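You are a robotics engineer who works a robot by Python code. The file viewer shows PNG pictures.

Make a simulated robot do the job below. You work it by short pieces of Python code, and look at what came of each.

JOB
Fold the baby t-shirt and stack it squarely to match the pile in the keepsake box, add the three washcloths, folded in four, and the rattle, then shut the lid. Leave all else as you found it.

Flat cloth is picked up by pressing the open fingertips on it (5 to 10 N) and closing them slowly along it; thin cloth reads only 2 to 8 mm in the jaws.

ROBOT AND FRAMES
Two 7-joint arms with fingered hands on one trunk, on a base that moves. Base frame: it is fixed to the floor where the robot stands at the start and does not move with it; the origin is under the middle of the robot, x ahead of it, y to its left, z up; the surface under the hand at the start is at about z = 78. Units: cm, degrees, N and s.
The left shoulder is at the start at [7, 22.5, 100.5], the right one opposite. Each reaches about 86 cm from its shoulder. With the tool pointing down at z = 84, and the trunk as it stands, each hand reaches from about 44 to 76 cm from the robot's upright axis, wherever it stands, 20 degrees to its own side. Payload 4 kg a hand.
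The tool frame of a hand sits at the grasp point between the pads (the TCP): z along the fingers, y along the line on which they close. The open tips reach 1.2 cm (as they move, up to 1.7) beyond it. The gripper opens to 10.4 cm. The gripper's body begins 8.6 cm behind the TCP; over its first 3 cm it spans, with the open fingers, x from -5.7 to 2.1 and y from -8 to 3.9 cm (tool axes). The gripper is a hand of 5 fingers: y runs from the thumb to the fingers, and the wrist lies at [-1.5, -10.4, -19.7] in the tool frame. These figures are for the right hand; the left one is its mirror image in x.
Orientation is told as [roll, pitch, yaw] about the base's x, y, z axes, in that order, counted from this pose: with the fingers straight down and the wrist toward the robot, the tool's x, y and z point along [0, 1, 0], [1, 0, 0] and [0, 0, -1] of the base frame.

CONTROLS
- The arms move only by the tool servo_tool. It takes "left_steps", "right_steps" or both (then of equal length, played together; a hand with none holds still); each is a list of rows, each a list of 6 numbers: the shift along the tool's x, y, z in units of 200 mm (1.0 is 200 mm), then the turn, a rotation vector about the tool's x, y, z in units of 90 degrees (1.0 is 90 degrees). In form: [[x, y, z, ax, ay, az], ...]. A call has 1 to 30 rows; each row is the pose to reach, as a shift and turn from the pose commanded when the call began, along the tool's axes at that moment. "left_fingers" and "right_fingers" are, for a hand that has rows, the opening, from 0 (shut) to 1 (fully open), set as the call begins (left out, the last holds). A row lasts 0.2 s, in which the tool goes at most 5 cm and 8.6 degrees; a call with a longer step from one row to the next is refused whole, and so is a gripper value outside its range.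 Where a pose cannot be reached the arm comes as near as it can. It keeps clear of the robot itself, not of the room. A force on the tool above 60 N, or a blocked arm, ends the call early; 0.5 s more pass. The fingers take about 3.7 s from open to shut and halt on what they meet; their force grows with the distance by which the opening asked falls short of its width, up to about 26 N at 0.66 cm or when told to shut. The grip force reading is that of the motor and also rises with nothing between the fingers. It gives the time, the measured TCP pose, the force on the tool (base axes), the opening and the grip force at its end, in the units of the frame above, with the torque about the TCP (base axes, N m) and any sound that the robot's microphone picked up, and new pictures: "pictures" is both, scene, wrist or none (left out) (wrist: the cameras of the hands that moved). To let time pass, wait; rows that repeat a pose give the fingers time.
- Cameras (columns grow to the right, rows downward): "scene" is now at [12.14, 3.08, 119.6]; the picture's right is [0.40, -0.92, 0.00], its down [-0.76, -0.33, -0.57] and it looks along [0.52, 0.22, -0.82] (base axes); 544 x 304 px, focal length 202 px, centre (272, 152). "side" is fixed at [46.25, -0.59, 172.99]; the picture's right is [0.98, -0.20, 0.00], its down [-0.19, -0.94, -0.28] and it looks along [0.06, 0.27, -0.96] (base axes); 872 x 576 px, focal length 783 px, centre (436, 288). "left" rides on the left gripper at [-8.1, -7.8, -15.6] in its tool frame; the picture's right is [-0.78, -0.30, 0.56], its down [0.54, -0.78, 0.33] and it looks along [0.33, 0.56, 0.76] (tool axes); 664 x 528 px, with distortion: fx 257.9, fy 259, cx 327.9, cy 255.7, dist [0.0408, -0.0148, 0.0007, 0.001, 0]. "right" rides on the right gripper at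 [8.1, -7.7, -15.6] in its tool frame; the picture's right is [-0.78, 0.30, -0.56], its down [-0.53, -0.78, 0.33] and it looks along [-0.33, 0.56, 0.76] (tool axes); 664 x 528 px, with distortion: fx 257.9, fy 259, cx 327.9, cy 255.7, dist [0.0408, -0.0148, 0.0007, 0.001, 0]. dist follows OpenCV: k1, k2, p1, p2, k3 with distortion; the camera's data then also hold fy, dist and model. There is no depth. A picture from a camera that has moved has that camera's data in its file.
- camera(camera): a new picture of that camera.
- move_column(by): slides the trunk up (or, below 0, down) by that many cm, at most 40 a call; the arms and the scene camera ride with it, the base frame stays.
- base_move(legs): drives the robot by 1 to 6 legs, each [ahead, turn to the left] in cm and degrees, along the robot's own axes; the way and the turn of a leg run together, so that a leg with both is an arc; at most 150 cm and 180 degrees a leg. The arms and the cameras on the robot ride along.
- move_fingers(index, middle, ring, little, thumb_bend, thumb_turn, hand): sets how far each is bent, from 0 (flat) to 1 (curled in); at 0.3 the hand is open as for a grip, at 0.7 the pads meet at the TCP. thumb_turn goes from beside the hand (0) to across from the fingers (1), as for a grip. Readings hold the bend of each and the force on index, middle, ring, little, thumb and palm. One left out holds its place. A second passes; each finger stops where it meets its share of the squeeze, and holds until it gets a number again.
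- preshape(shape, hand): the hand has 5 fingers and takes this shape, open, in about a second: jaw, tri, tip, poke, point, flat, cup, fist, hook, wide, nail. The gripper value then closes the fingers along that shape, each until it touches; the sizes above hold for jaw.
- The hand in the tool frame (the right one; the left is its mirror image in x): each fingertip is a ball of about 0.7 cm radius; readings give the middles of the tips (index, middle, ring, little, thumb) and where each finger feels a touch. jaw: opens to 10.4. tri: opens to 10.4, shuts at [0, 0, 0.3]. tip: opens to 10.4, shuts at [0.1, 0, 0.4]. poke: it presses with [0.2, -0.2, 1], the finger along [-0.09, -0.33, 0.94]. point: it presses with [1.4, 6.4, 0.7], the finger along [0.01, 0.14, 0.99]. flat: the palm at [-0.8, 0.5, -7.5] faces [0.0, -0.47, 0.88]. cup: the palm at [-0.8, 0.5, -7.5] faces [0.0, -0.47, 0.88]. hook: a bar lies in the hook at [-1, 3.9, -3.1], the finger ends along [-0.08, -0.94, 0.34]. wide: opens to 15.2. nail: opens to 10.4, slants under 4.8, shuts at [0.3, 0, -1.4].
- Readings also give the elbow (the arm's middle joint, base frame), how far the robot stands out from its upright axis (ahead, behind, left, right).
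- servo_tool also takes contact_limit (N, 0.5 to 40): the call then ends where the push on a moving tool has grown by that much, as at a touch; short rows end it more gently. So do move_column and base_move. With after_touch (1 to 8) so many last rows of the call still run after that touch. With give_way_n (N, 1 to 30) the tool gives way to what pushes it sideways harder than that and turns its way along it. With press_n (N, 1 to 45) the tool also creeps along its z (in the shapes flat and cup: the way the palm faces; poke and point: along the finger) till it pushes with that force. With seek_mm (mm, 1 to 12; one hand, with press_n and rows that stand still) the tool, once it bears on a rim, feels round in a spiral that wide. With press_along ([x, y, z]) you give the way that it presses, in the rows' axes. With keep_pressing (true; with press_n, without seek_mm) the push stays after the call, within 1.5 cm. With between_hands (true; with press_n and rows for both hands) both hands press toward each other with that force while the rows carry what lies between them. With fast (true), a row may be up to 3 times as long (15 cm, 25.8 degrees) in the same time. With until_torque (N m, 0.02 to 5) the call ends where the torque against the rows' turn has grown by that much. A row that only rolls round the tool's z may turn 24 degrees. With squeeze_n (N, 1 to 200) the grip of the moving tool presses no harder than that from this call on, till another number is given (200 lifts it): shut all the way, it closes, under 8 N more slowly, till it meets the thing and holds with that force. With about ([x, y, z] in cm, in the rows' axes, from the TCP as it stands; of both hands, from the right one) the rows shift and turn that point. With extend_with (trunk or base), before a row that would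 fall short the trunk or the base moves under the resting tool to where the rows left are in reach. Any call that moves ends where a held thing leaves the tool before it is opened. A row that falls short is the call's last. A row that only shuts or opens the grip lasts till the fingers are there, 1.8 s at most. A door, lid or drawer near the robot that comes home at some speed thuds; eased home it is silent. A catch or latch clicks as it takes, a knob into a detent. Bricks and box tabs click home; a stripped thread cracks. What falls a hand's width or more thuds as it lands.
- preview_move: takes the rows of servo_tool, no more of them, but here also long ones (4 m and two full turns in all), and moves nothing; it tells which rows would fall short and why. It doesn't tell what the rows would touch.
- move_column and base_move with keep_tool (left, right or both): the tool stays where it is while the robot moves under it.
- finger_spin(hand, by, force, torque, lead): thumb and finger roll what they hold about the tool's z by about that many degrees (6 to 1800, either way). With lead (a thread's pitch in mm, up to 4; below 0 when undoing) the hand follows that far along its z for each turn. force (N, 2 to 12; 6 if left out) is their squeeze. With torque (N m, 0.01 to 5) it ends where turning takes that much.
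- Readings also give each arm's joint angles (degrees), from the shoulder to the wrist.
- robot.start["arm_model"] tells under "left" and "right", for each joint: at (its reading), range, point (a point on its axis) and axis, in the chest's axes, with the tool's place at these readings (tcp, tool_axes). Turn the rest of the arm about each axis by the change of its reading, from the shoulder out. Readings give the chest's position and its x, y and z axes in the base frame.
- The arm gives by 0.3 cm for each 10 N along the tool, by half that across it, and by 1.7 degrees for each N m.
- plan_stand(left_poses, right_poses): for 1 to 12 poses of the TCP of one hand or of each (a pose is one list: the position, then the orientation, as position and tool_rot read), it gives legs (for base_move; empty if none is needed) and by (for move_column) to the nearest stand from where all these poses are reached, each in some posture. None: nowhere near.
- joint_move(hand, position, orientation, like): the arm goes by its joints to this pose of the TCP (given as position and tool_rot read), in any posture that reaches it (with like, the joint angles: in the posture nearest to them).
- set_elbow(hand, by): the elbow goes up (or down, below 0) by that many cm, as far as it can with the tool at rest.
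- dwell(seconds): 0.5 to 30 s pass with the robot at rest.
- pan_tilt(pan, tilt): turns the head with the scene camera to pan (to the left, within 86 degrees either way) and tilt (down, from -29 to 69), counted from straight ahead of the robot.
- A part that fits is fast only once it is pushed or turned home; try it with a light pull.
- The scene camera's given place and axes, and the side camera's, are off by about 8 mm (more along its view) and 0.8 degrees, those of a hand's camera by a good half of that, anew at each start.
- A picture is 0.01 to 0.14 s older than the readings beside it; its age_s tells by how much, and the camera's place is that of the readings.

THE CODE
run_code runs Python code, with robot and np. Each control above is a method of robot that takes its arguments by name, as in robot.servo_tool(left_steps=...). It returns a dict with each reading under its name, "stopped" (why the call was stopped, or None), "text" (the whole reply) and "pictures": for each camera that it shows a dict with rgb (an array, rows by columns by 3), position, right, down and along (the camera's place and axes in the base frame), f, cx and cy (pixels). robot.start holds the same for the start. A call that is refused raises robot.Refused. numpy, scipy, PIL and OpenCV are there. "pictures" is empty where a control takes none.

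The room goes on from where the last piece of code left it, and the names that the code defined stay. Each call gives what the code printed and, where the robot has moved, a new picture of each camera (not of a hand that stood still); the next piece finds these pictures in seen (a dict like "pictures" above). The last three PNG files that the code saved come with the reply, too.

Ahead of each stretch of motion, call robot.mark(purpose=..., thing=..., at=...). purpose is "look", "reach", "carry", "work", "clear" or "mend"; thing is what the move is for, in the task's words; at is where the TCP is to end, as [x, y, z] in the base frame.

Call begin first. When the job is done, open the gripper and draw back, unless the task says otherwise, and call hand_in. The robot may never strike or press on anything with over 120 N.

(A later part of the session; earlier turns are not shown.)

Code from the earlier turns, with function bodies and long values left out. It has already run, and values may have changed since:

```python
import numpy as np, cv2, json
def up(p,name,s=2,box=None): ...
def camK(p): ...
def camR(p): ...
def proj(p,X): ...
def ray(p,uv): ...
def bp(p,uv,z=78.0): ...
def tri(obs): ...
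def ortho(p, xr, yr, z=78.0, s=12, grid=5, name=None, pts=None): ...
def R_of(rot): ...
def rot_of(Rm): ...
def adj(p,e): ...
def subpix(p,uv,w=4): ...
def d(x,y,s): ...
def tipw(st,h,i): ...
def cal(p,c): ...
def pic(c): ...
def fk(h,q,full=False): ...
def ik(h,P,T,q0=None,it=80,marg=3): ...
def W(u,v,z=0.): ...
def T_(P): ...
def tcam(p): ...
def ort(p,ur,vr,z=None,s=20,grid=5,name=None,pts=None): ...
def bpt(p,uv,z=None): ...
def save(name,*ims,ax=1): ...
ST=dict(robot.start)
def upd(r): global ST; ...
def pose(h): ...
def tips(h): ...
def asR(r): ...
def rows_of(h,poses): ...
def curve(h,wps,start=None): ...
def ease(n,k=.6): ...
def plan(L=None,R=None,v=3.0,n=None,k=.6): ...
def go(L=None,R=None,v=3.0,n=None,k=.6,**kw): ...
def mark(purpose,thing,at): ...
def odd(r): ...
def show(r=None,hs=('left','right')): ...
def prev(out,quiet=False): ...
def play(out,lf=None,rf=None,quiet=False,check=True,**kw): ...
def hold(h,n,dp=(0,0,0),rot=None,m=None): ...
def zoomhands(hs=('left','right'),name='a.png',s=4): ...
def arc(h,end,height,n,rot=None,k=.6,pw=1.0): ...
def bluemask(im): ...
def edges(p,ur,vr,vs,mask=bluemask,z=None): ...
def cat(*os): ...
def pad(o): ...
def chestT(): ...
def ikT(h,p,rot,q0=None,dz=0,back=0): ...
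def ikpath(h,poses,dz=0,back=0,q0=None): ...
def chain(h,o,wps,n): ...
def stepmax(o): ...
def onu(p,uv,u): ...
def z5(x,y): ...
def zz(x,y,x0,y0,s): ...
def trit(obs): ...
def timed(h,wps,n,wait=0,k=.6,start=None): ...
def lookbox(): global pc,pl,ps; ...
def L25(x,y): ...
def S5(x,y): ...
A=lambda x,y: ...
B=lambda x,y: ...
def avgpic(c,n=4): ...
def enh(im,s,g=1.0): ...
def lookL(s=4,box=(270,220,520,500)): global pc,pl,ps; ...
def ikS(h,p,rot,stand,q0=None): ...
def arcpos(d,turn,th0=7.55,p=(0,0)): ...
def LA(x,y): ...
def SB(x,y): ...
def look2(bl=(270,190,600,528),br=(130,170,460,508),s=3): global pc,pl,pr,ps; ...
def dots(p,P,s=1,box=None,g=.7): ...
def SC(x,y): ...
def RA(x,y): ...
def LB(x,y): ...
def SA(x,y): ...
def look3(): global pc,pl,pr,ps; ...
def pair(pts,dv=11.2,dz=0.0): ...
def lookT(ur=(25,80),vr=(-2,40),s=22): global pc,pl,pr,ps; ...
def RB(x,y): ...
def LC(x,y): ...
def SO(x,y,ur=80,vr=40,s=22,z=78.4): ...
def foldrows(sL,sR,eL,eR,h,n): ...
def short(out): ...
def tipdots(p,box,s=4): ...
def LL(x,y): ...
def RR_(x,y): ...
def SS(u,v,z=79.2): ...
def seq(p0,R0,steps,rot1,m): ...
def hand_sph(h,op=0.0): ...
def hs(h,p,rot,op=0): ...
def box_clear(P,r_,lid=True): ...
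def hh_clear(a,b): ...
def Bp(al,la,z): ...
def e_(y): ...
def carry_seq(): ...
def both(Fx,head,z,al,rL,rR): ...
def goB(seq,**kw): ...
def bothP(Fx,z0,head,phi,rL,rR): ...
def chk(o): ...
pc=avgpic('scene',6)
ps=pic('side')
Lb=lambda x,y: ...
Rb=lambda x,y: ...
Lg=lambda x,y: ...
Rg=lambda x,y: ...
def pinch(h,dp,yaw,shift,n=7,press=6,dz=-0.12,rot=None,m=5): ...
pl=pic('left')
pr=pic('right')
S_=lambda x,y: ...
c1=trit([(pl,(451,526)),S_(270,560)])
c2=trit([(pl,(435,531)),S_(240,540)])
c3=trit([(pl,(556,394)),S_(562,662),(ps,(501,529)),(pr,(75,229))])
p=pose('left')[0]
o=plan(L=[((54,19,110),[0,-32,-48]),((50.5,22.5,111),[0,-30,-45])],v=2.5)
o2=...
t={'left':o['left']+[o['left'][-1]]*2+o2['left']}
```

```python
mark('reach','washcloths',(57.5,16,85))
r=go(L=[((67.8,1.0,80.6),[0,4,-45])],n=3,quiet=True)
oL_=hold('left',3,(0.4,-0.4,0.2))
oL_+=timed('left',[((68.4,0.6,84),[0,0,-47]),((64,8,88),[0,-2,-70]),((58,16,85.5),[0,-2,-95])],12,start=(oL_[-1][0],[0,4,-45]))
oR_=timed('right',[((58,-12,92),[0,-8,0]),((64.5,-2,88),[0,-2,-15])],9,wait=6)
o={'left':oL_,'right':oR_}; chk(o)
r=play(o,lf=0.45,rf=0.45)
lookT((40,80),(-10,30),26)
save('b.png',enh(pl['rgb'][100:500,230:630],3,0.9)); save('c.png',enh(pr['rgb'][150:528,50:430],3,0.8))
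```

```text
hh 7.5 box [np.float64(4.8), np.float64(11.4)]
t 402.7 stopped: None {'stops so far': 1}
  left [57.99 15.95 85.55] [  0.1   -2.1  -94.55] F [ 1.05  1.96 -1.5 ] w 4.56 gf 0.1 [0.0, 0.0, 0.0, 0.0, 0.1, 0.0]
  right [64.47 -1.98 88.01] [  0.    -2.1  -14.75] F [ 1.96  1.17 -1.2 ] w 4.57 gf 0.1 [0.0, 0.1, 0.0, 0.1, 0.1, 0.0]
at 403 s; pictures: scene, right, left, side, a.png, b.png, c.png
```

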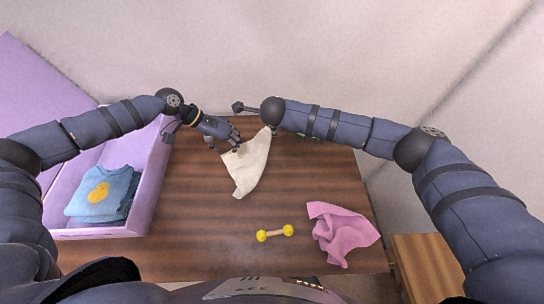

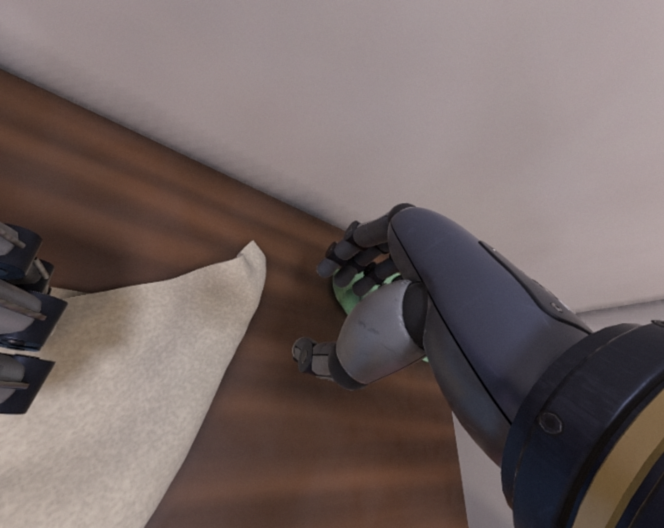

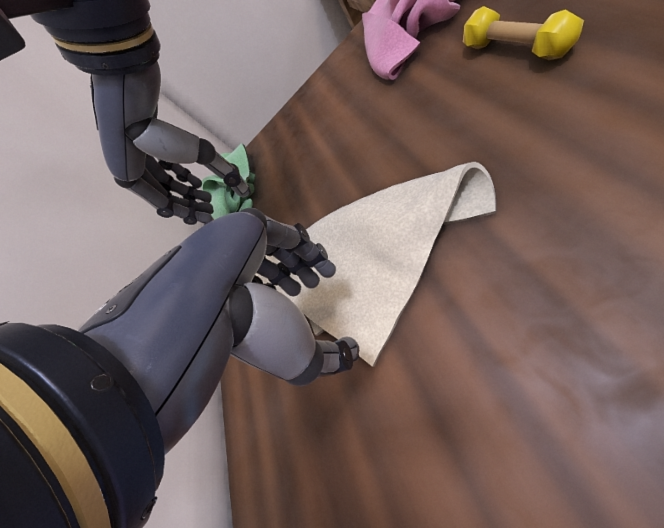

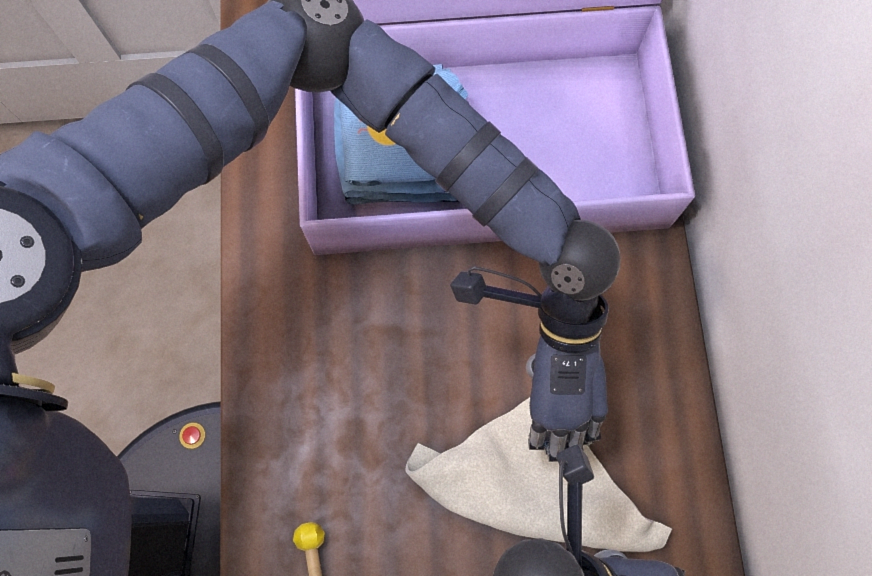

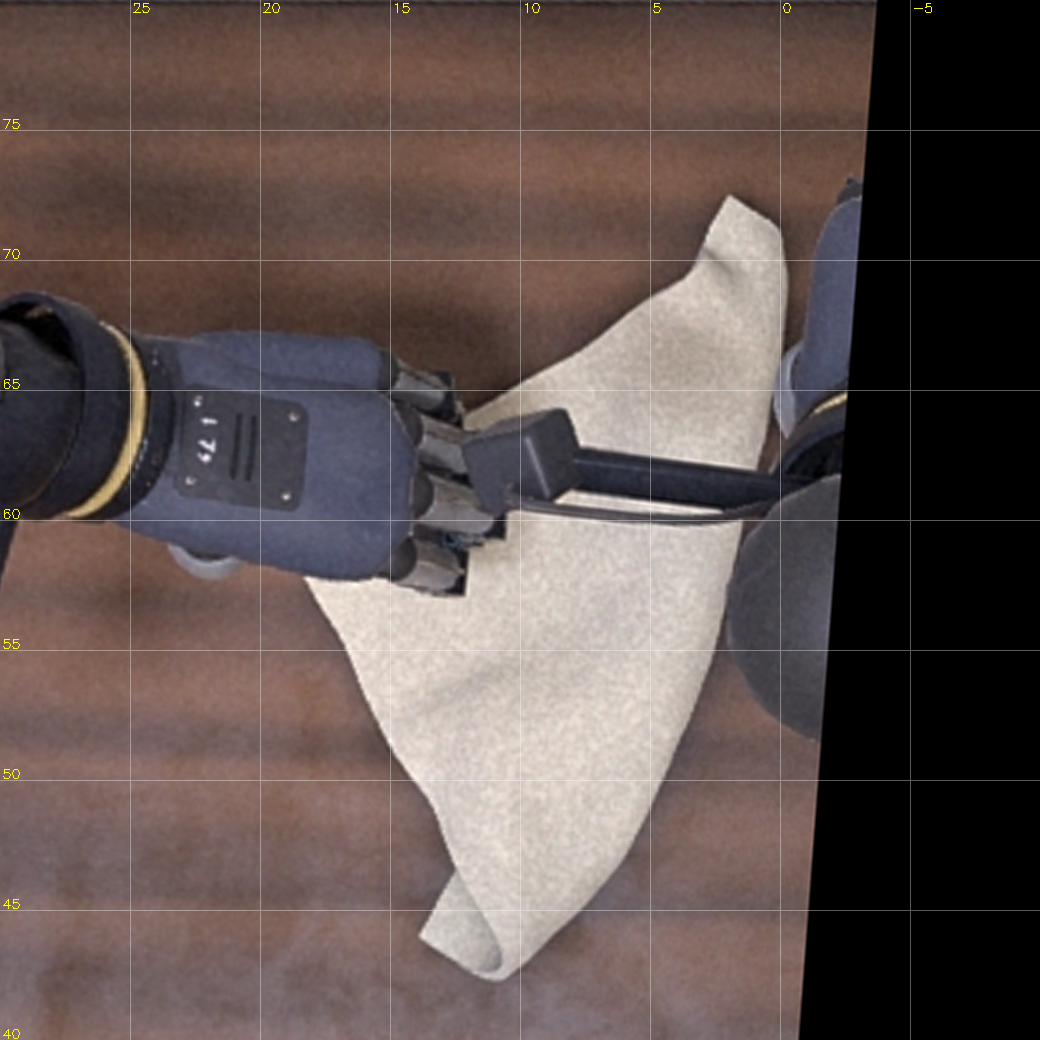

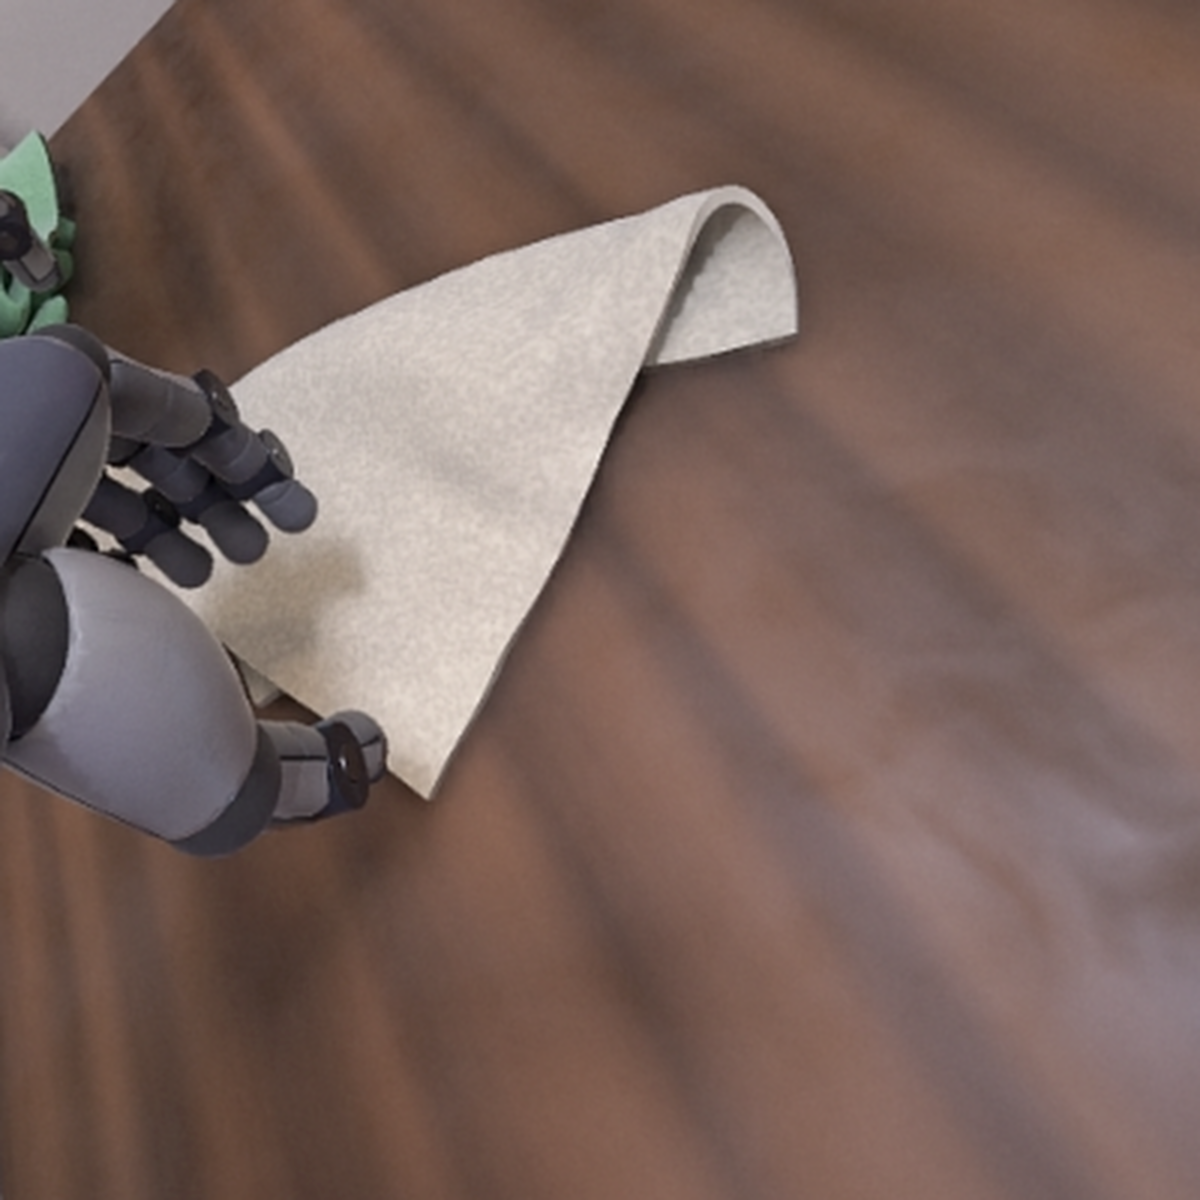

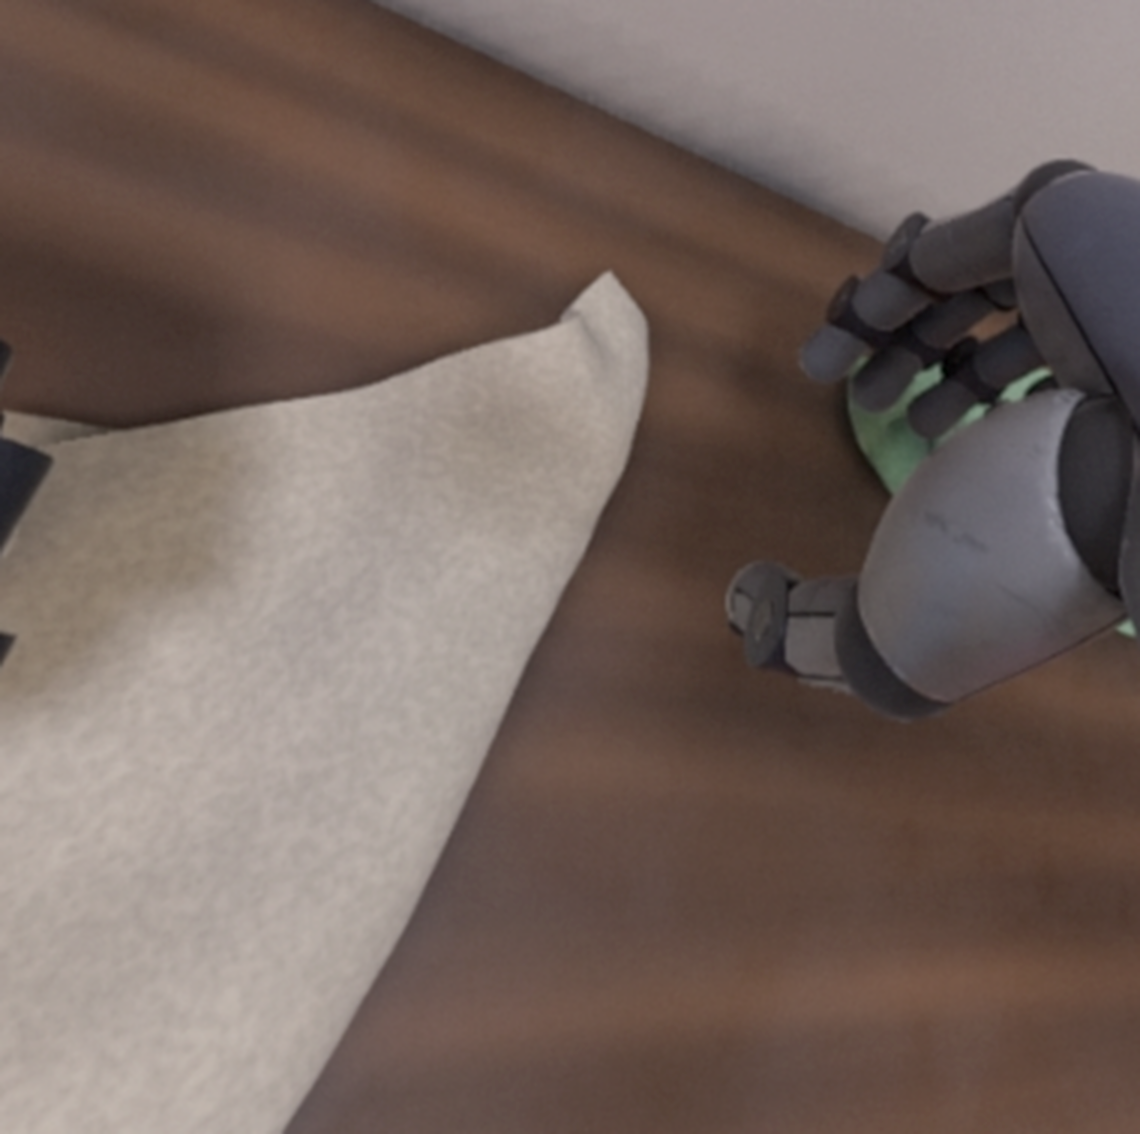

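```python
def SO(u,v,z=78.4): return (ps,np.array(proj(tcam(ps),np.array([u,v,z]))).ravel()[:2])
print('A',trit([(pr,(253.3,240)),SO(72.5,1.95)]))
print('A2',trit([(pr,zz(648,325,50,150,3)),SO(71.1,0.0)]))
print('A3',trit([(pr,zz(562,320,50,150,3)),SO(69.8,3.15)]))
print('loop',trit([(pl,zz(735,187,230,100,3)),SO(42.3,10.9)]), trit([(pl,zz(797,332,230,100,3)),SO(44,13.9)]))
for z in (78.3,79): print('T',bpt(pl,(373.3,366.7),z),'lower',bpt(pl,zz(258,705,230,100,3),z),bpt(pl,zz(650,367,230,100,3),z),bpt(pl,zz(275,690,230,100,3),z))
up(pc,'a.png',12,(205,115,290,205))
ort(pl,(40,72),(0,25),z=78.5,s=34,name='b.png')
```

```text
A (array([72.04,  2.01, 80.02]), [[0.0, -0.0], [0.0, -0.0]])
A2 (array([70.93,  0.1 , 79.24]), [[0.3, 0.6], [0.4, -0.5]])
A3 (array([69.15,  3.29, 81.17]), [[0.5, 0.7], [0.4, -0.7]])
loop (array([42.85, 10.58, 80.76]), [[6.9, -3.0], [4.1, 1.4]]) (array([44.18, 13.83, 78.28]), [[2.8, -0.9], [1.6, 0.5]])
T [59.95 19.42 78.3 ] lower [64.45 13.88 78.3 ] [47.63 12.02 78.3 ] [63.6  13.78 78.3 ]
T [59.66 19.59 79.  ] lower [64.02 14.22 79.  ] [47.73 12.42 79.  ] [63.2  14.12 79.  ]
at 403 s; pictures: a.png, b.png
```

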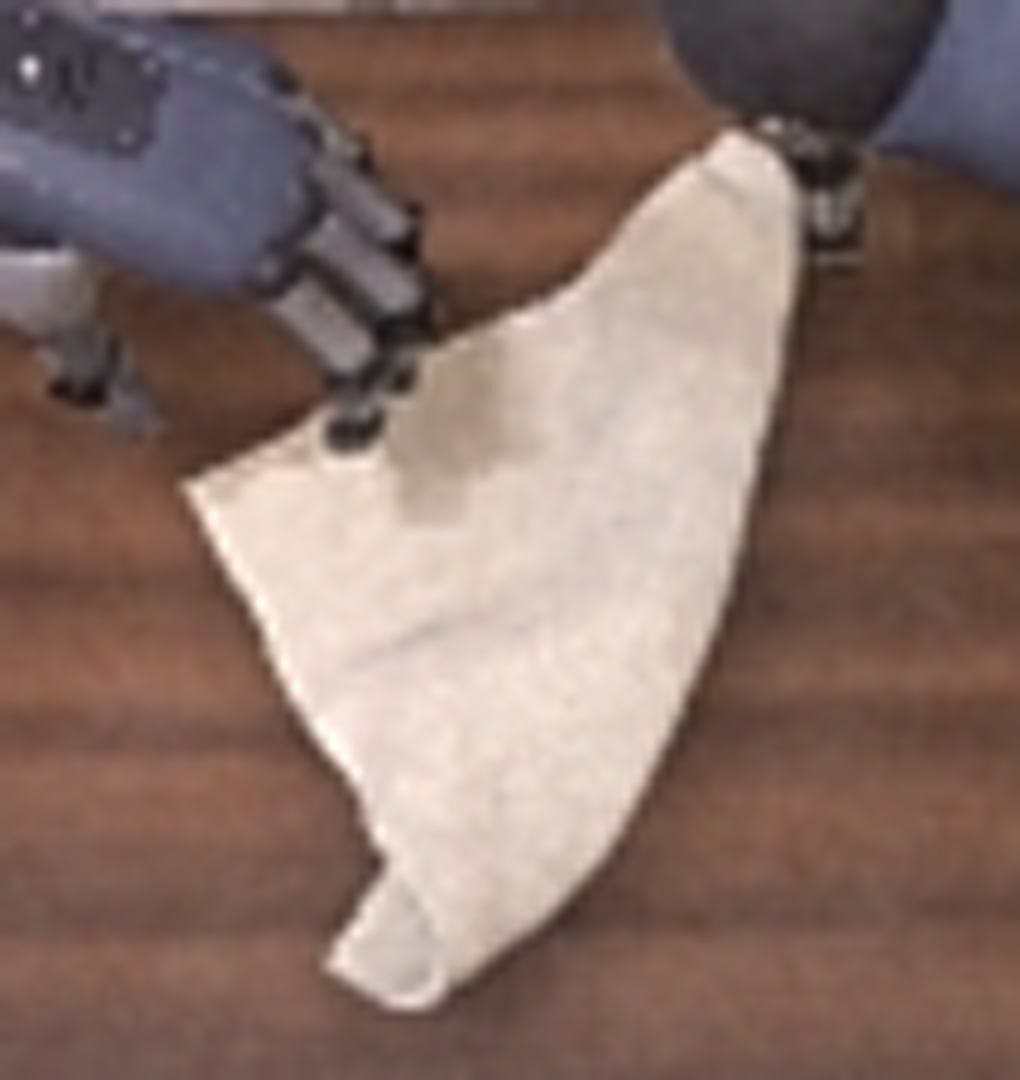

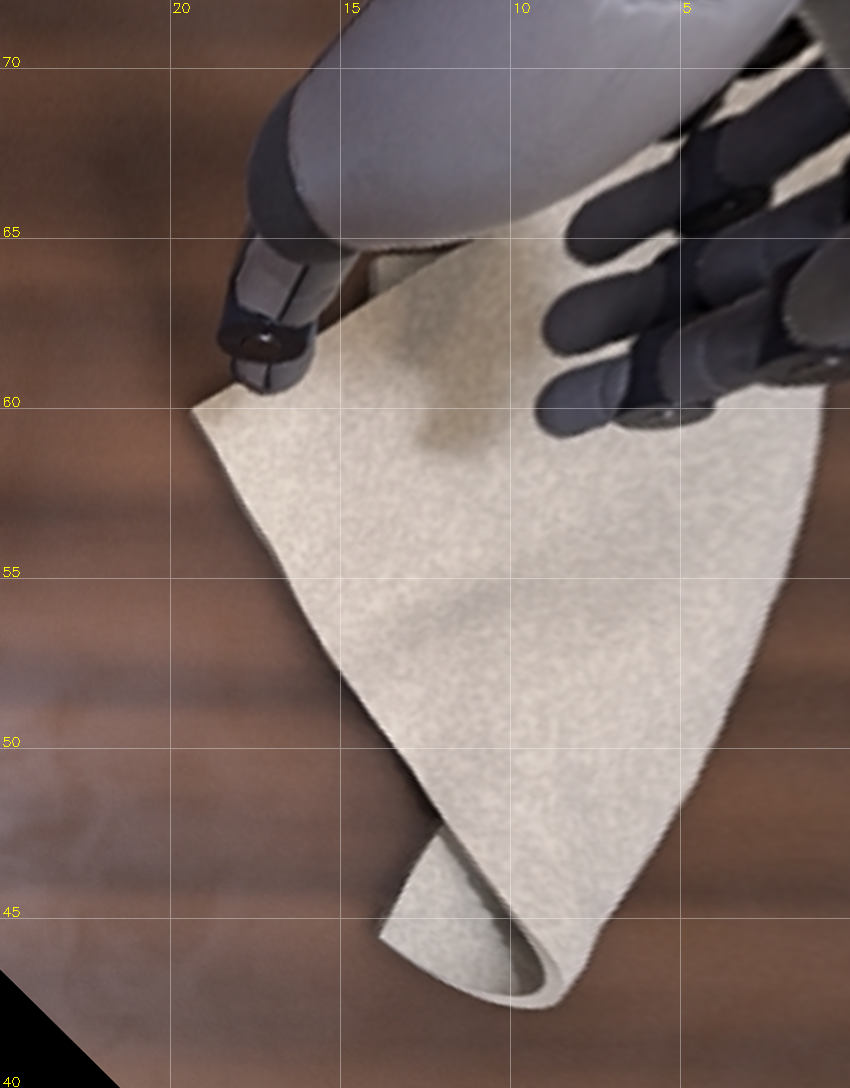

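```python
rl=[0,-2,-103]; rr=[5,3,5]
oL=np.array([59.6,18.4,0])+2.7*e_(-103); oR=np.array([68.2,1.7,0])+2.7*e_(5)
mark('reach','washcloths',(oL[0],oL[1],79.9))
o=plan(L=[((oL[0],oL[1],83),rl),((oL[0],oL[1],80.0),rl)],R=[((69.5,1,86.5),[4,2,0]),((oR[0]+.2,oR[1],83.2),rr),((oR[0],oR[1],80.1),rr)],n=8)
chk(o)
r=play(o,lf=0.38,rf=0.38)
r=play({h:hold(h,5) for h in ('left','right')},press_n=8,check=False)
print(tips('left').round(2));print(tips('right').round(2))
pl=pic('left'); pr=pic('right')
save('b.png',enh(pl['rgb'][200:450,230:480],4,0.9)); save('c.png',enh(pr['rgb'][200:450,180:430],4,0.8))
```

```text
hh 6.3 box [np.float64(12.3), np.float64(4.0)]
t 404.8 stopped: None {'stops so far': 1}
  left [58.93 15.8  79.85] [   0.     -2.3  -103.05] F [1.82 2.26 1.  ] w 4.06 gf 0.0 [0.0, 0.0, 0.0, 0.0, 0.0, 0.0]
  right [70.92  2.02 80.11] [4.9  3.2  4.85] F [-0.33  0.97 -1.1 ] w 4.01 gf 0.0 [0.0, 0.1, 0.1, 0.1, 0.0, 0.0]
t 406.3 stopped: None {'stops so far': 1}
  left [58.91 15.73 79.54] [   0.3    -2.4  -103.05] F [2.   3.19 6.2 ] w 3.88 gf 0.1 [0.0, 0.0, 0.0, 0.1, 0.0, 0.1]
  right [70.85  2.11 79.39] [5.   3.2  4.75] F [ 1.53 -0.1   8.7 ] w 3.88 gf 0.1 [0.1, 2.1, 0.0, 0.1, 0.0, 0.0]
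[[57.76 13.26 79.22]
 [59.35 12.87 79.32]
 [61.03 12.42 79.67]
 [62.41 11.92 80.85]
 [59.59 18.47 79.08]]
[[73.35  3.02 78.86]
 [73.49  1.24 78.73]
 [73.81 -0.45 78.9 ]
 [74.23 -1.94 80.02]
 [68.2   1.92 79.23]]
at 406 s; pictures: scene, right, left, side, b.png, c.png
```

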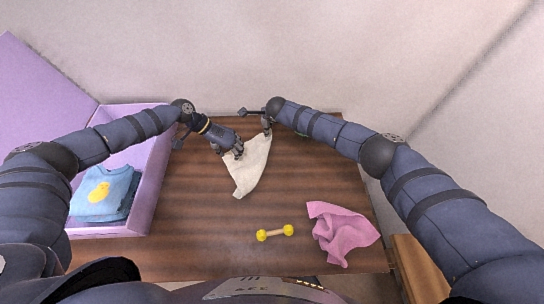

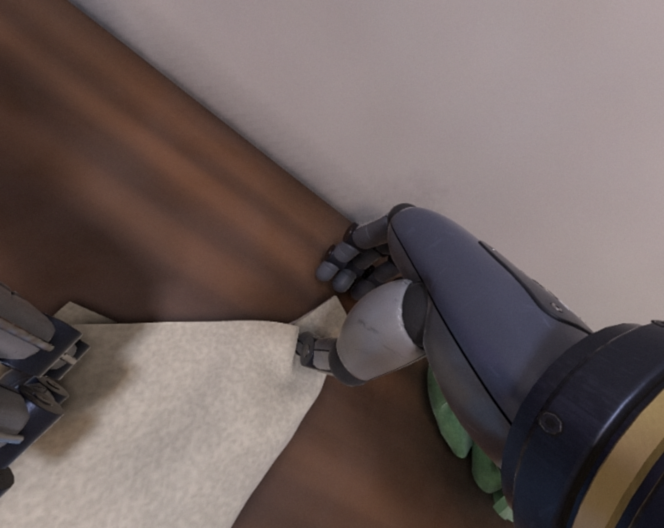

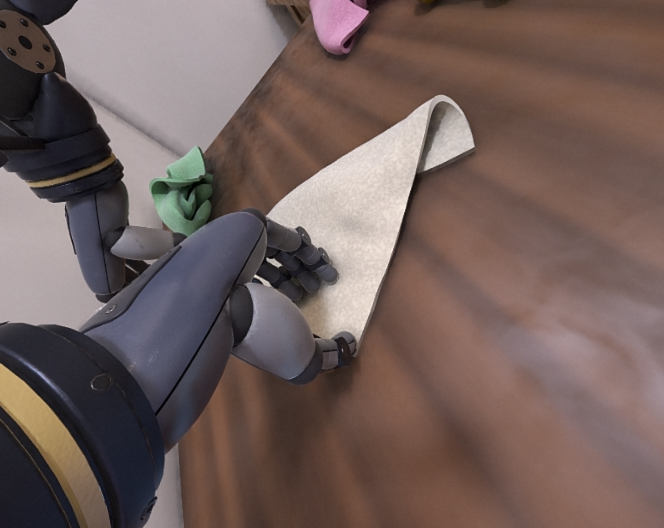

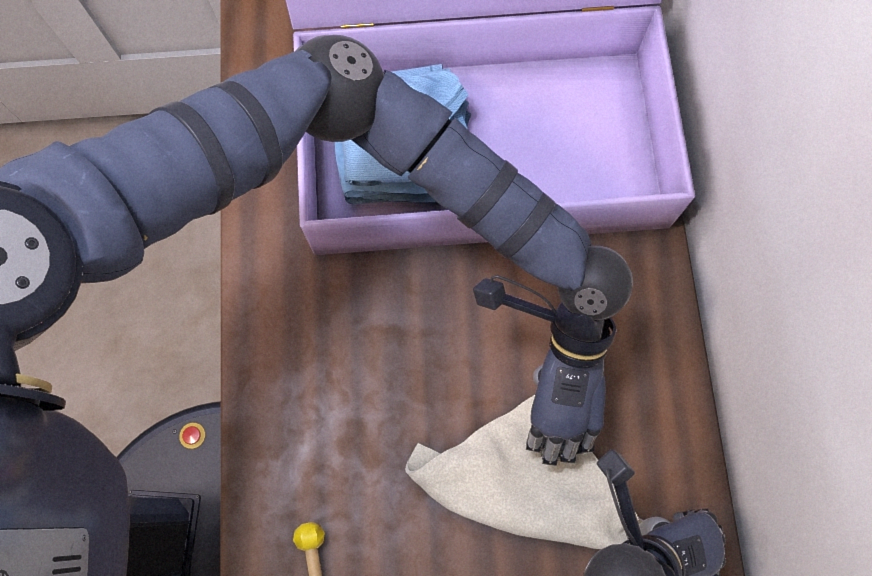

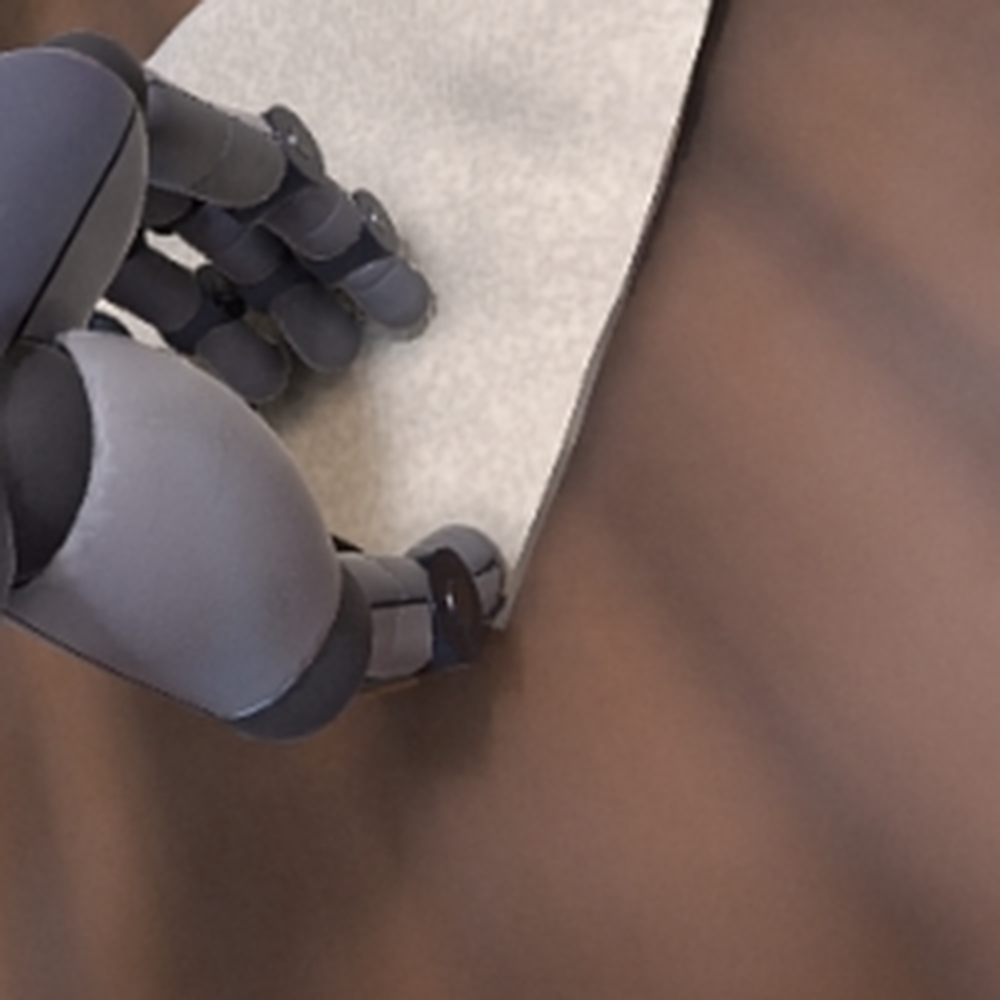

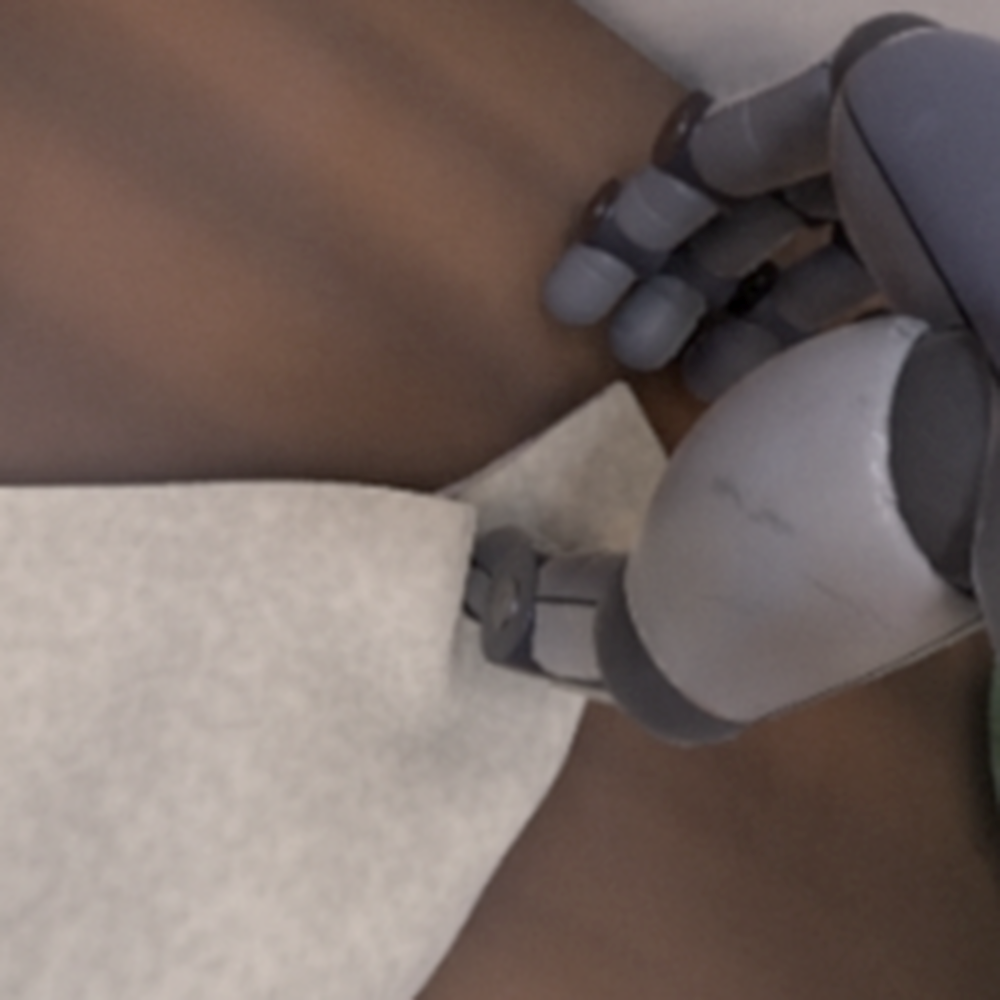

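```python
o={'left':hold('left',10,(*(1.6*e_(-103))[:2],-0.1),rot=[0,-5,-103],m=7),'right':hold('right',10,(*(-1.7*e_(5))[:2],-0.05),rot=[5,3,5],m=7)}
r=play(o,lf=0,rf=0,check=False)
print(tips('left').round(2));print(tips('right').round(2))
pl=pic('left'); pr=pic('right')
save('b.png',enh(pl['rgb'][200:450,230:480],4,0.9)); save('c.png',enh(pr['rgb'][200:450,180:430],4,0.8))
```

```text
t 408.7 stopped: None {'stops so far': 1}
  left [58.56 14.11 79.48] [  -0.1    -4.9  -102.85] F [1.16 1.16 6.8 ] w 0.0 gf 26.5 [0.0, 0.0, 0.0, 0.0, 0.1, 0.0]
  right [69.05  1.94 79.43] [5.3  3.   5.15] F [0.83 0.61 8.7 ] w 0.0 gf 25.7 [0.0, 0.0, 0.0, 0.0, 0.1, 0.0]
[[57.9  14.27 79.1 ]
 [59.51 13.62 79.25]
 [61.34 13.54 79.45]
 [62.73 13.12 80.66]
 [58.85 14.15 79.35]]
[[69.25  2.56 79.06]
 [69.48  1.21 78.86]
 [69.32 -0.89 79.06]
 [69.71 -2.47 80.2 ]
 [68.2   1.9  79.16]]
at 409 s; pictures: scene, right, left, side, b.png, c.png
```

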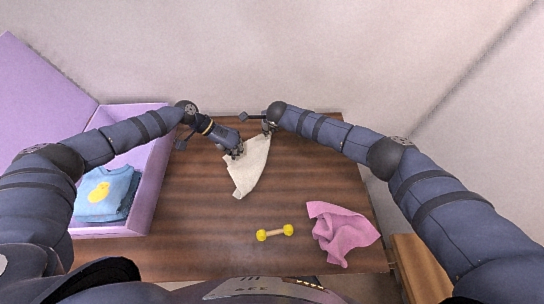

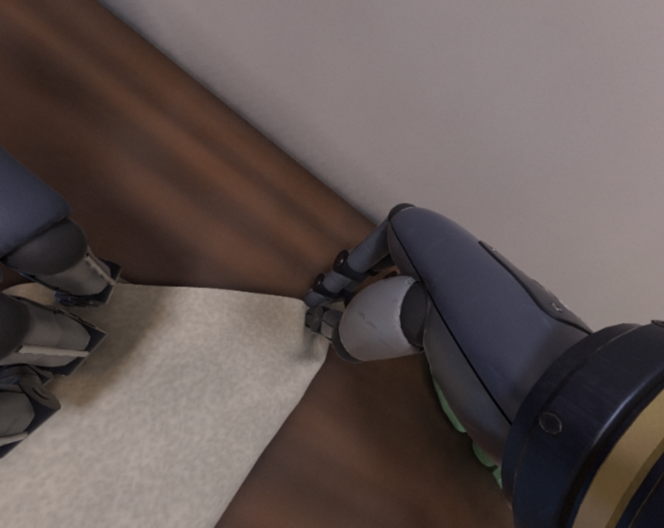

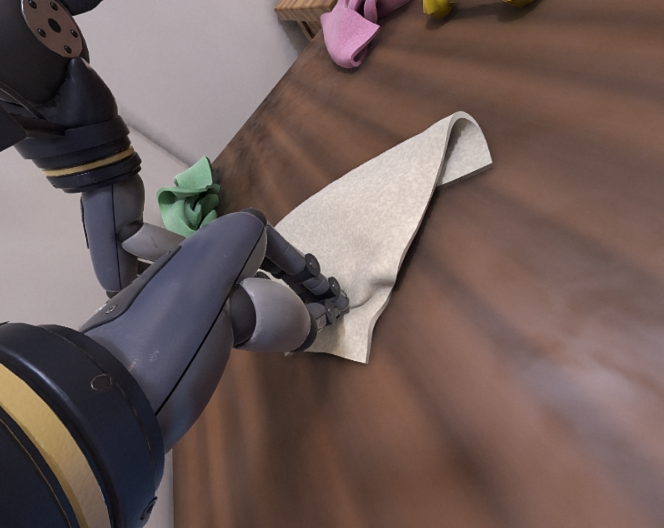

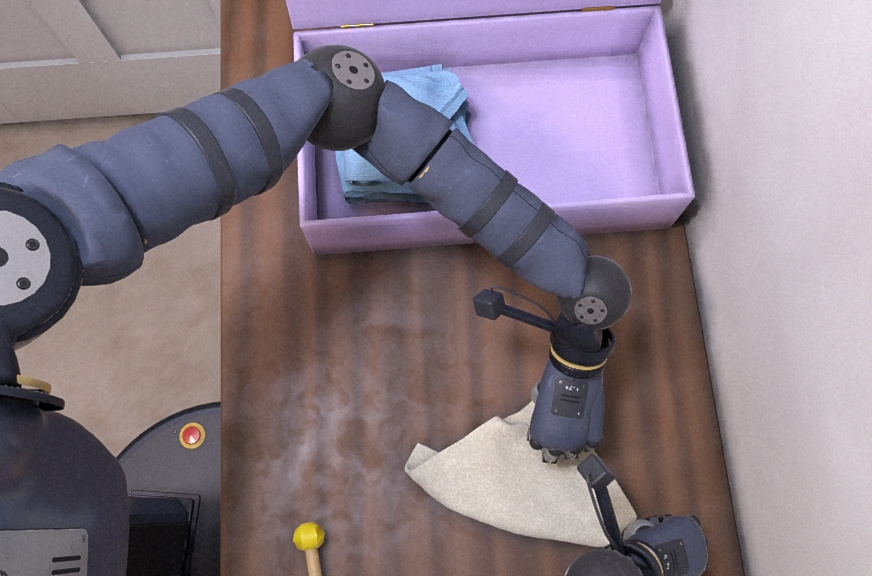

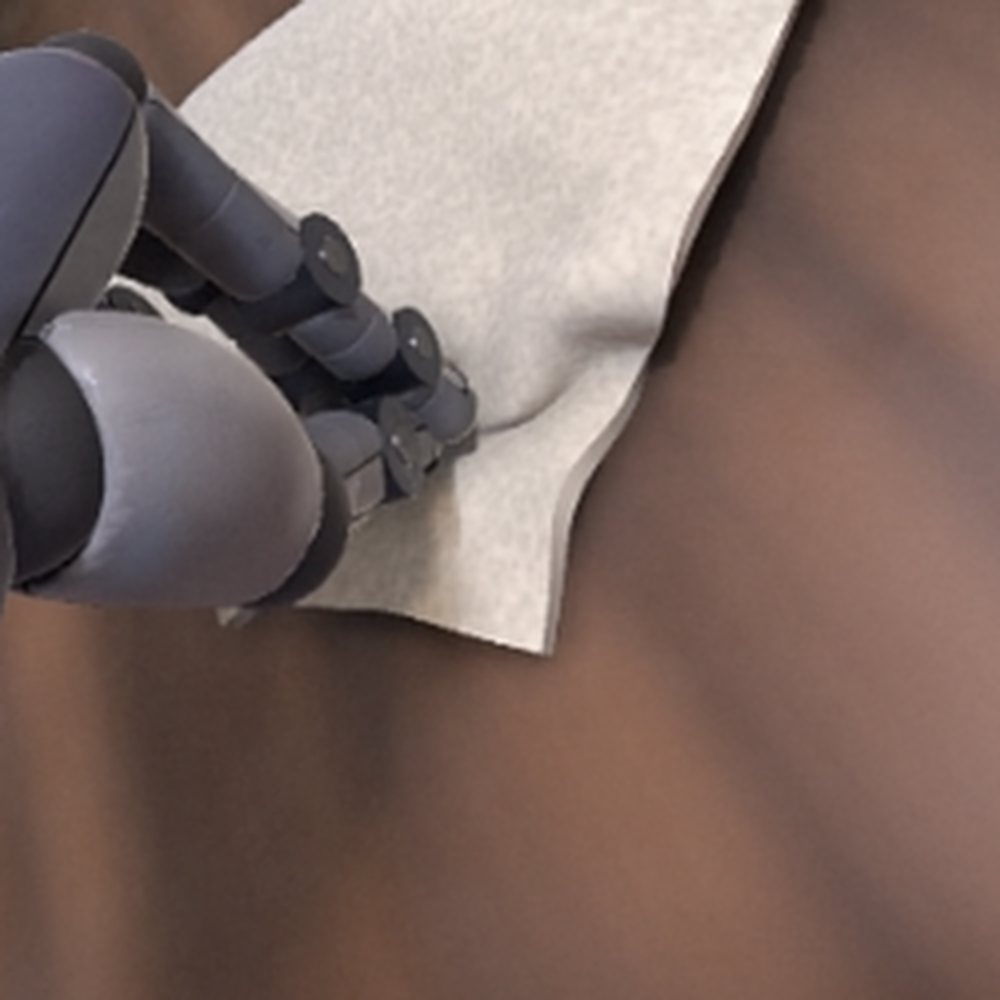

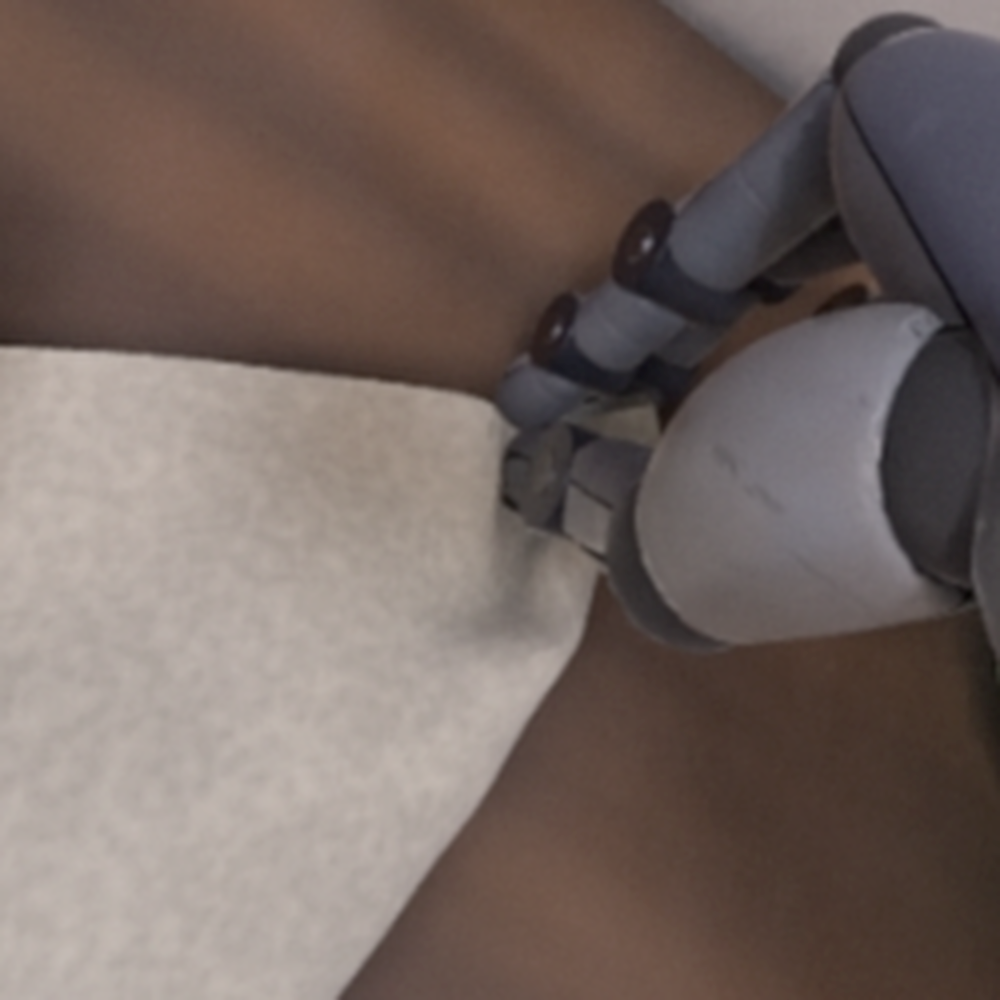

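```python
pc=avgpic('scene',6); ps=pic('side')
up(pc,'a.png',16,(210,130,270,180))
save('b.png',enh(ps['rgb'][370:470,480:620],9,0.9))
for z in (78.3,79,79.7,80.4): print(z,bpt(pl,zz(549,655,230,200,4),z),proj(tcam(pc),bpt(pl,zz(549,655,230,200,4),z)))
```

```text
78.3 [58.87 18.71 78.3 ] [[221.58 157.37]]
79 [58.6  18.97 79.  ] [[220.38 157.03]]
79.7 [58.34 19.24 79.7 ] [[219.16 156.68]]
80.4 [58.07 19.5  80.4 ] [[217.91 156.33]]
at 409 s; pictures: a.png, b.png
```

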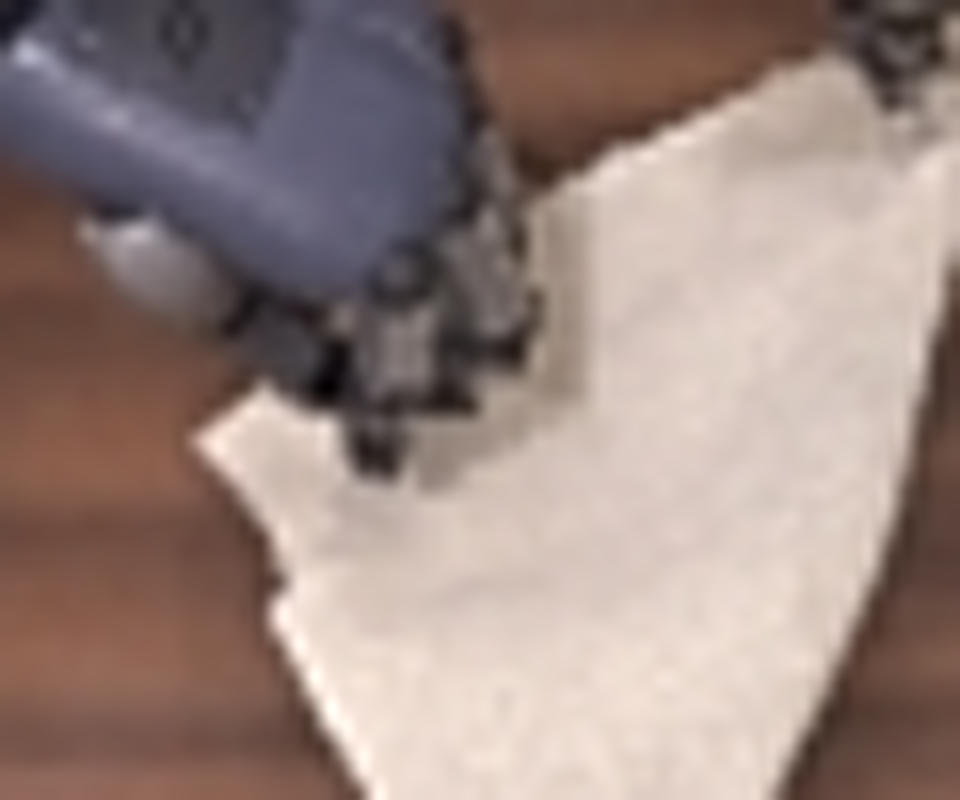

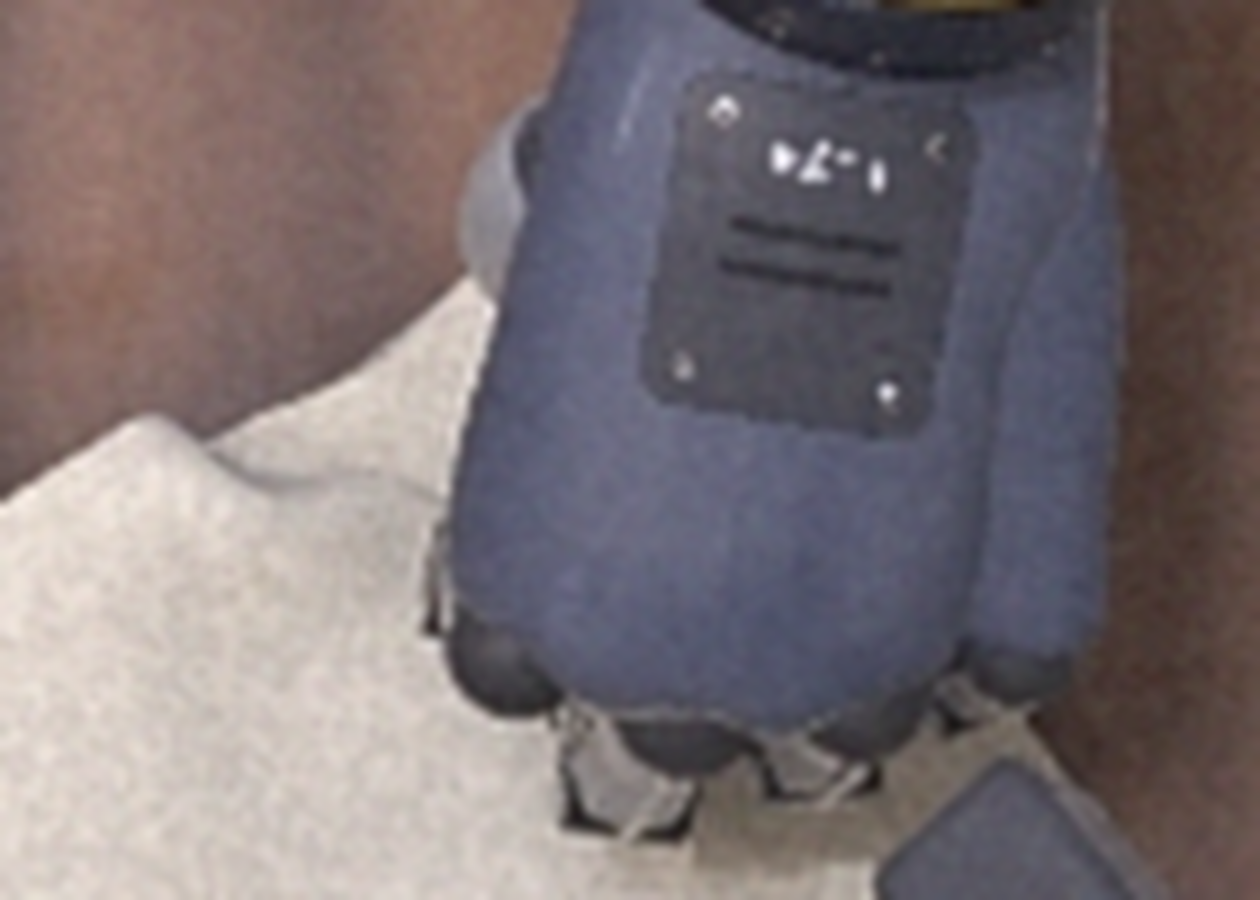

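```python
rl=[0,-4.3,-98]
oL=np.array([58.75,17.75,0])+2.85*e_(-98)
mark('mend','washcloths',(58.2,13.8,79.4))
o={'left':hold('left',2,(0,0.1,1.4))}
o['left']+=timed('left',[((oL[0],oL[1],81.3),rl),((oL[0],oL[1],80.1),rl)],6,start=(o['left'][-1][0],[0,-5,-103]))
r=play(o,lf=0.41,quiet=True)
r=play({'left':hold('left',5)},press_n=9,check=False)
print(tips('left').round(2),ST['left_wrist_torque'])
pl=pic('left'); save('b.png',enh(pl['rgb'][200:450,230:480],4,0.9))
```

```text
t 412.6 stopped: None {'stops so far': 1}
  left [58.44 14.94 79.52] [  0.1   -3.8  -98.15] F [-0.41  3.07  9.7 ] w 4.13 gf 0.0 [0.1, 0.0, 0.1, 0.1, 0.0, 0.0]
[[57.44 12.27 79.32]
 [59.12 12.01 79.38]
 [60.65 11.65 79.71]
 [62.26 11.35 80.99]
 [58.86 17.81 78.93]] [-0.13, -0.05, 0.08]
at 413 s; pictures: scene, left, side, b.png
```

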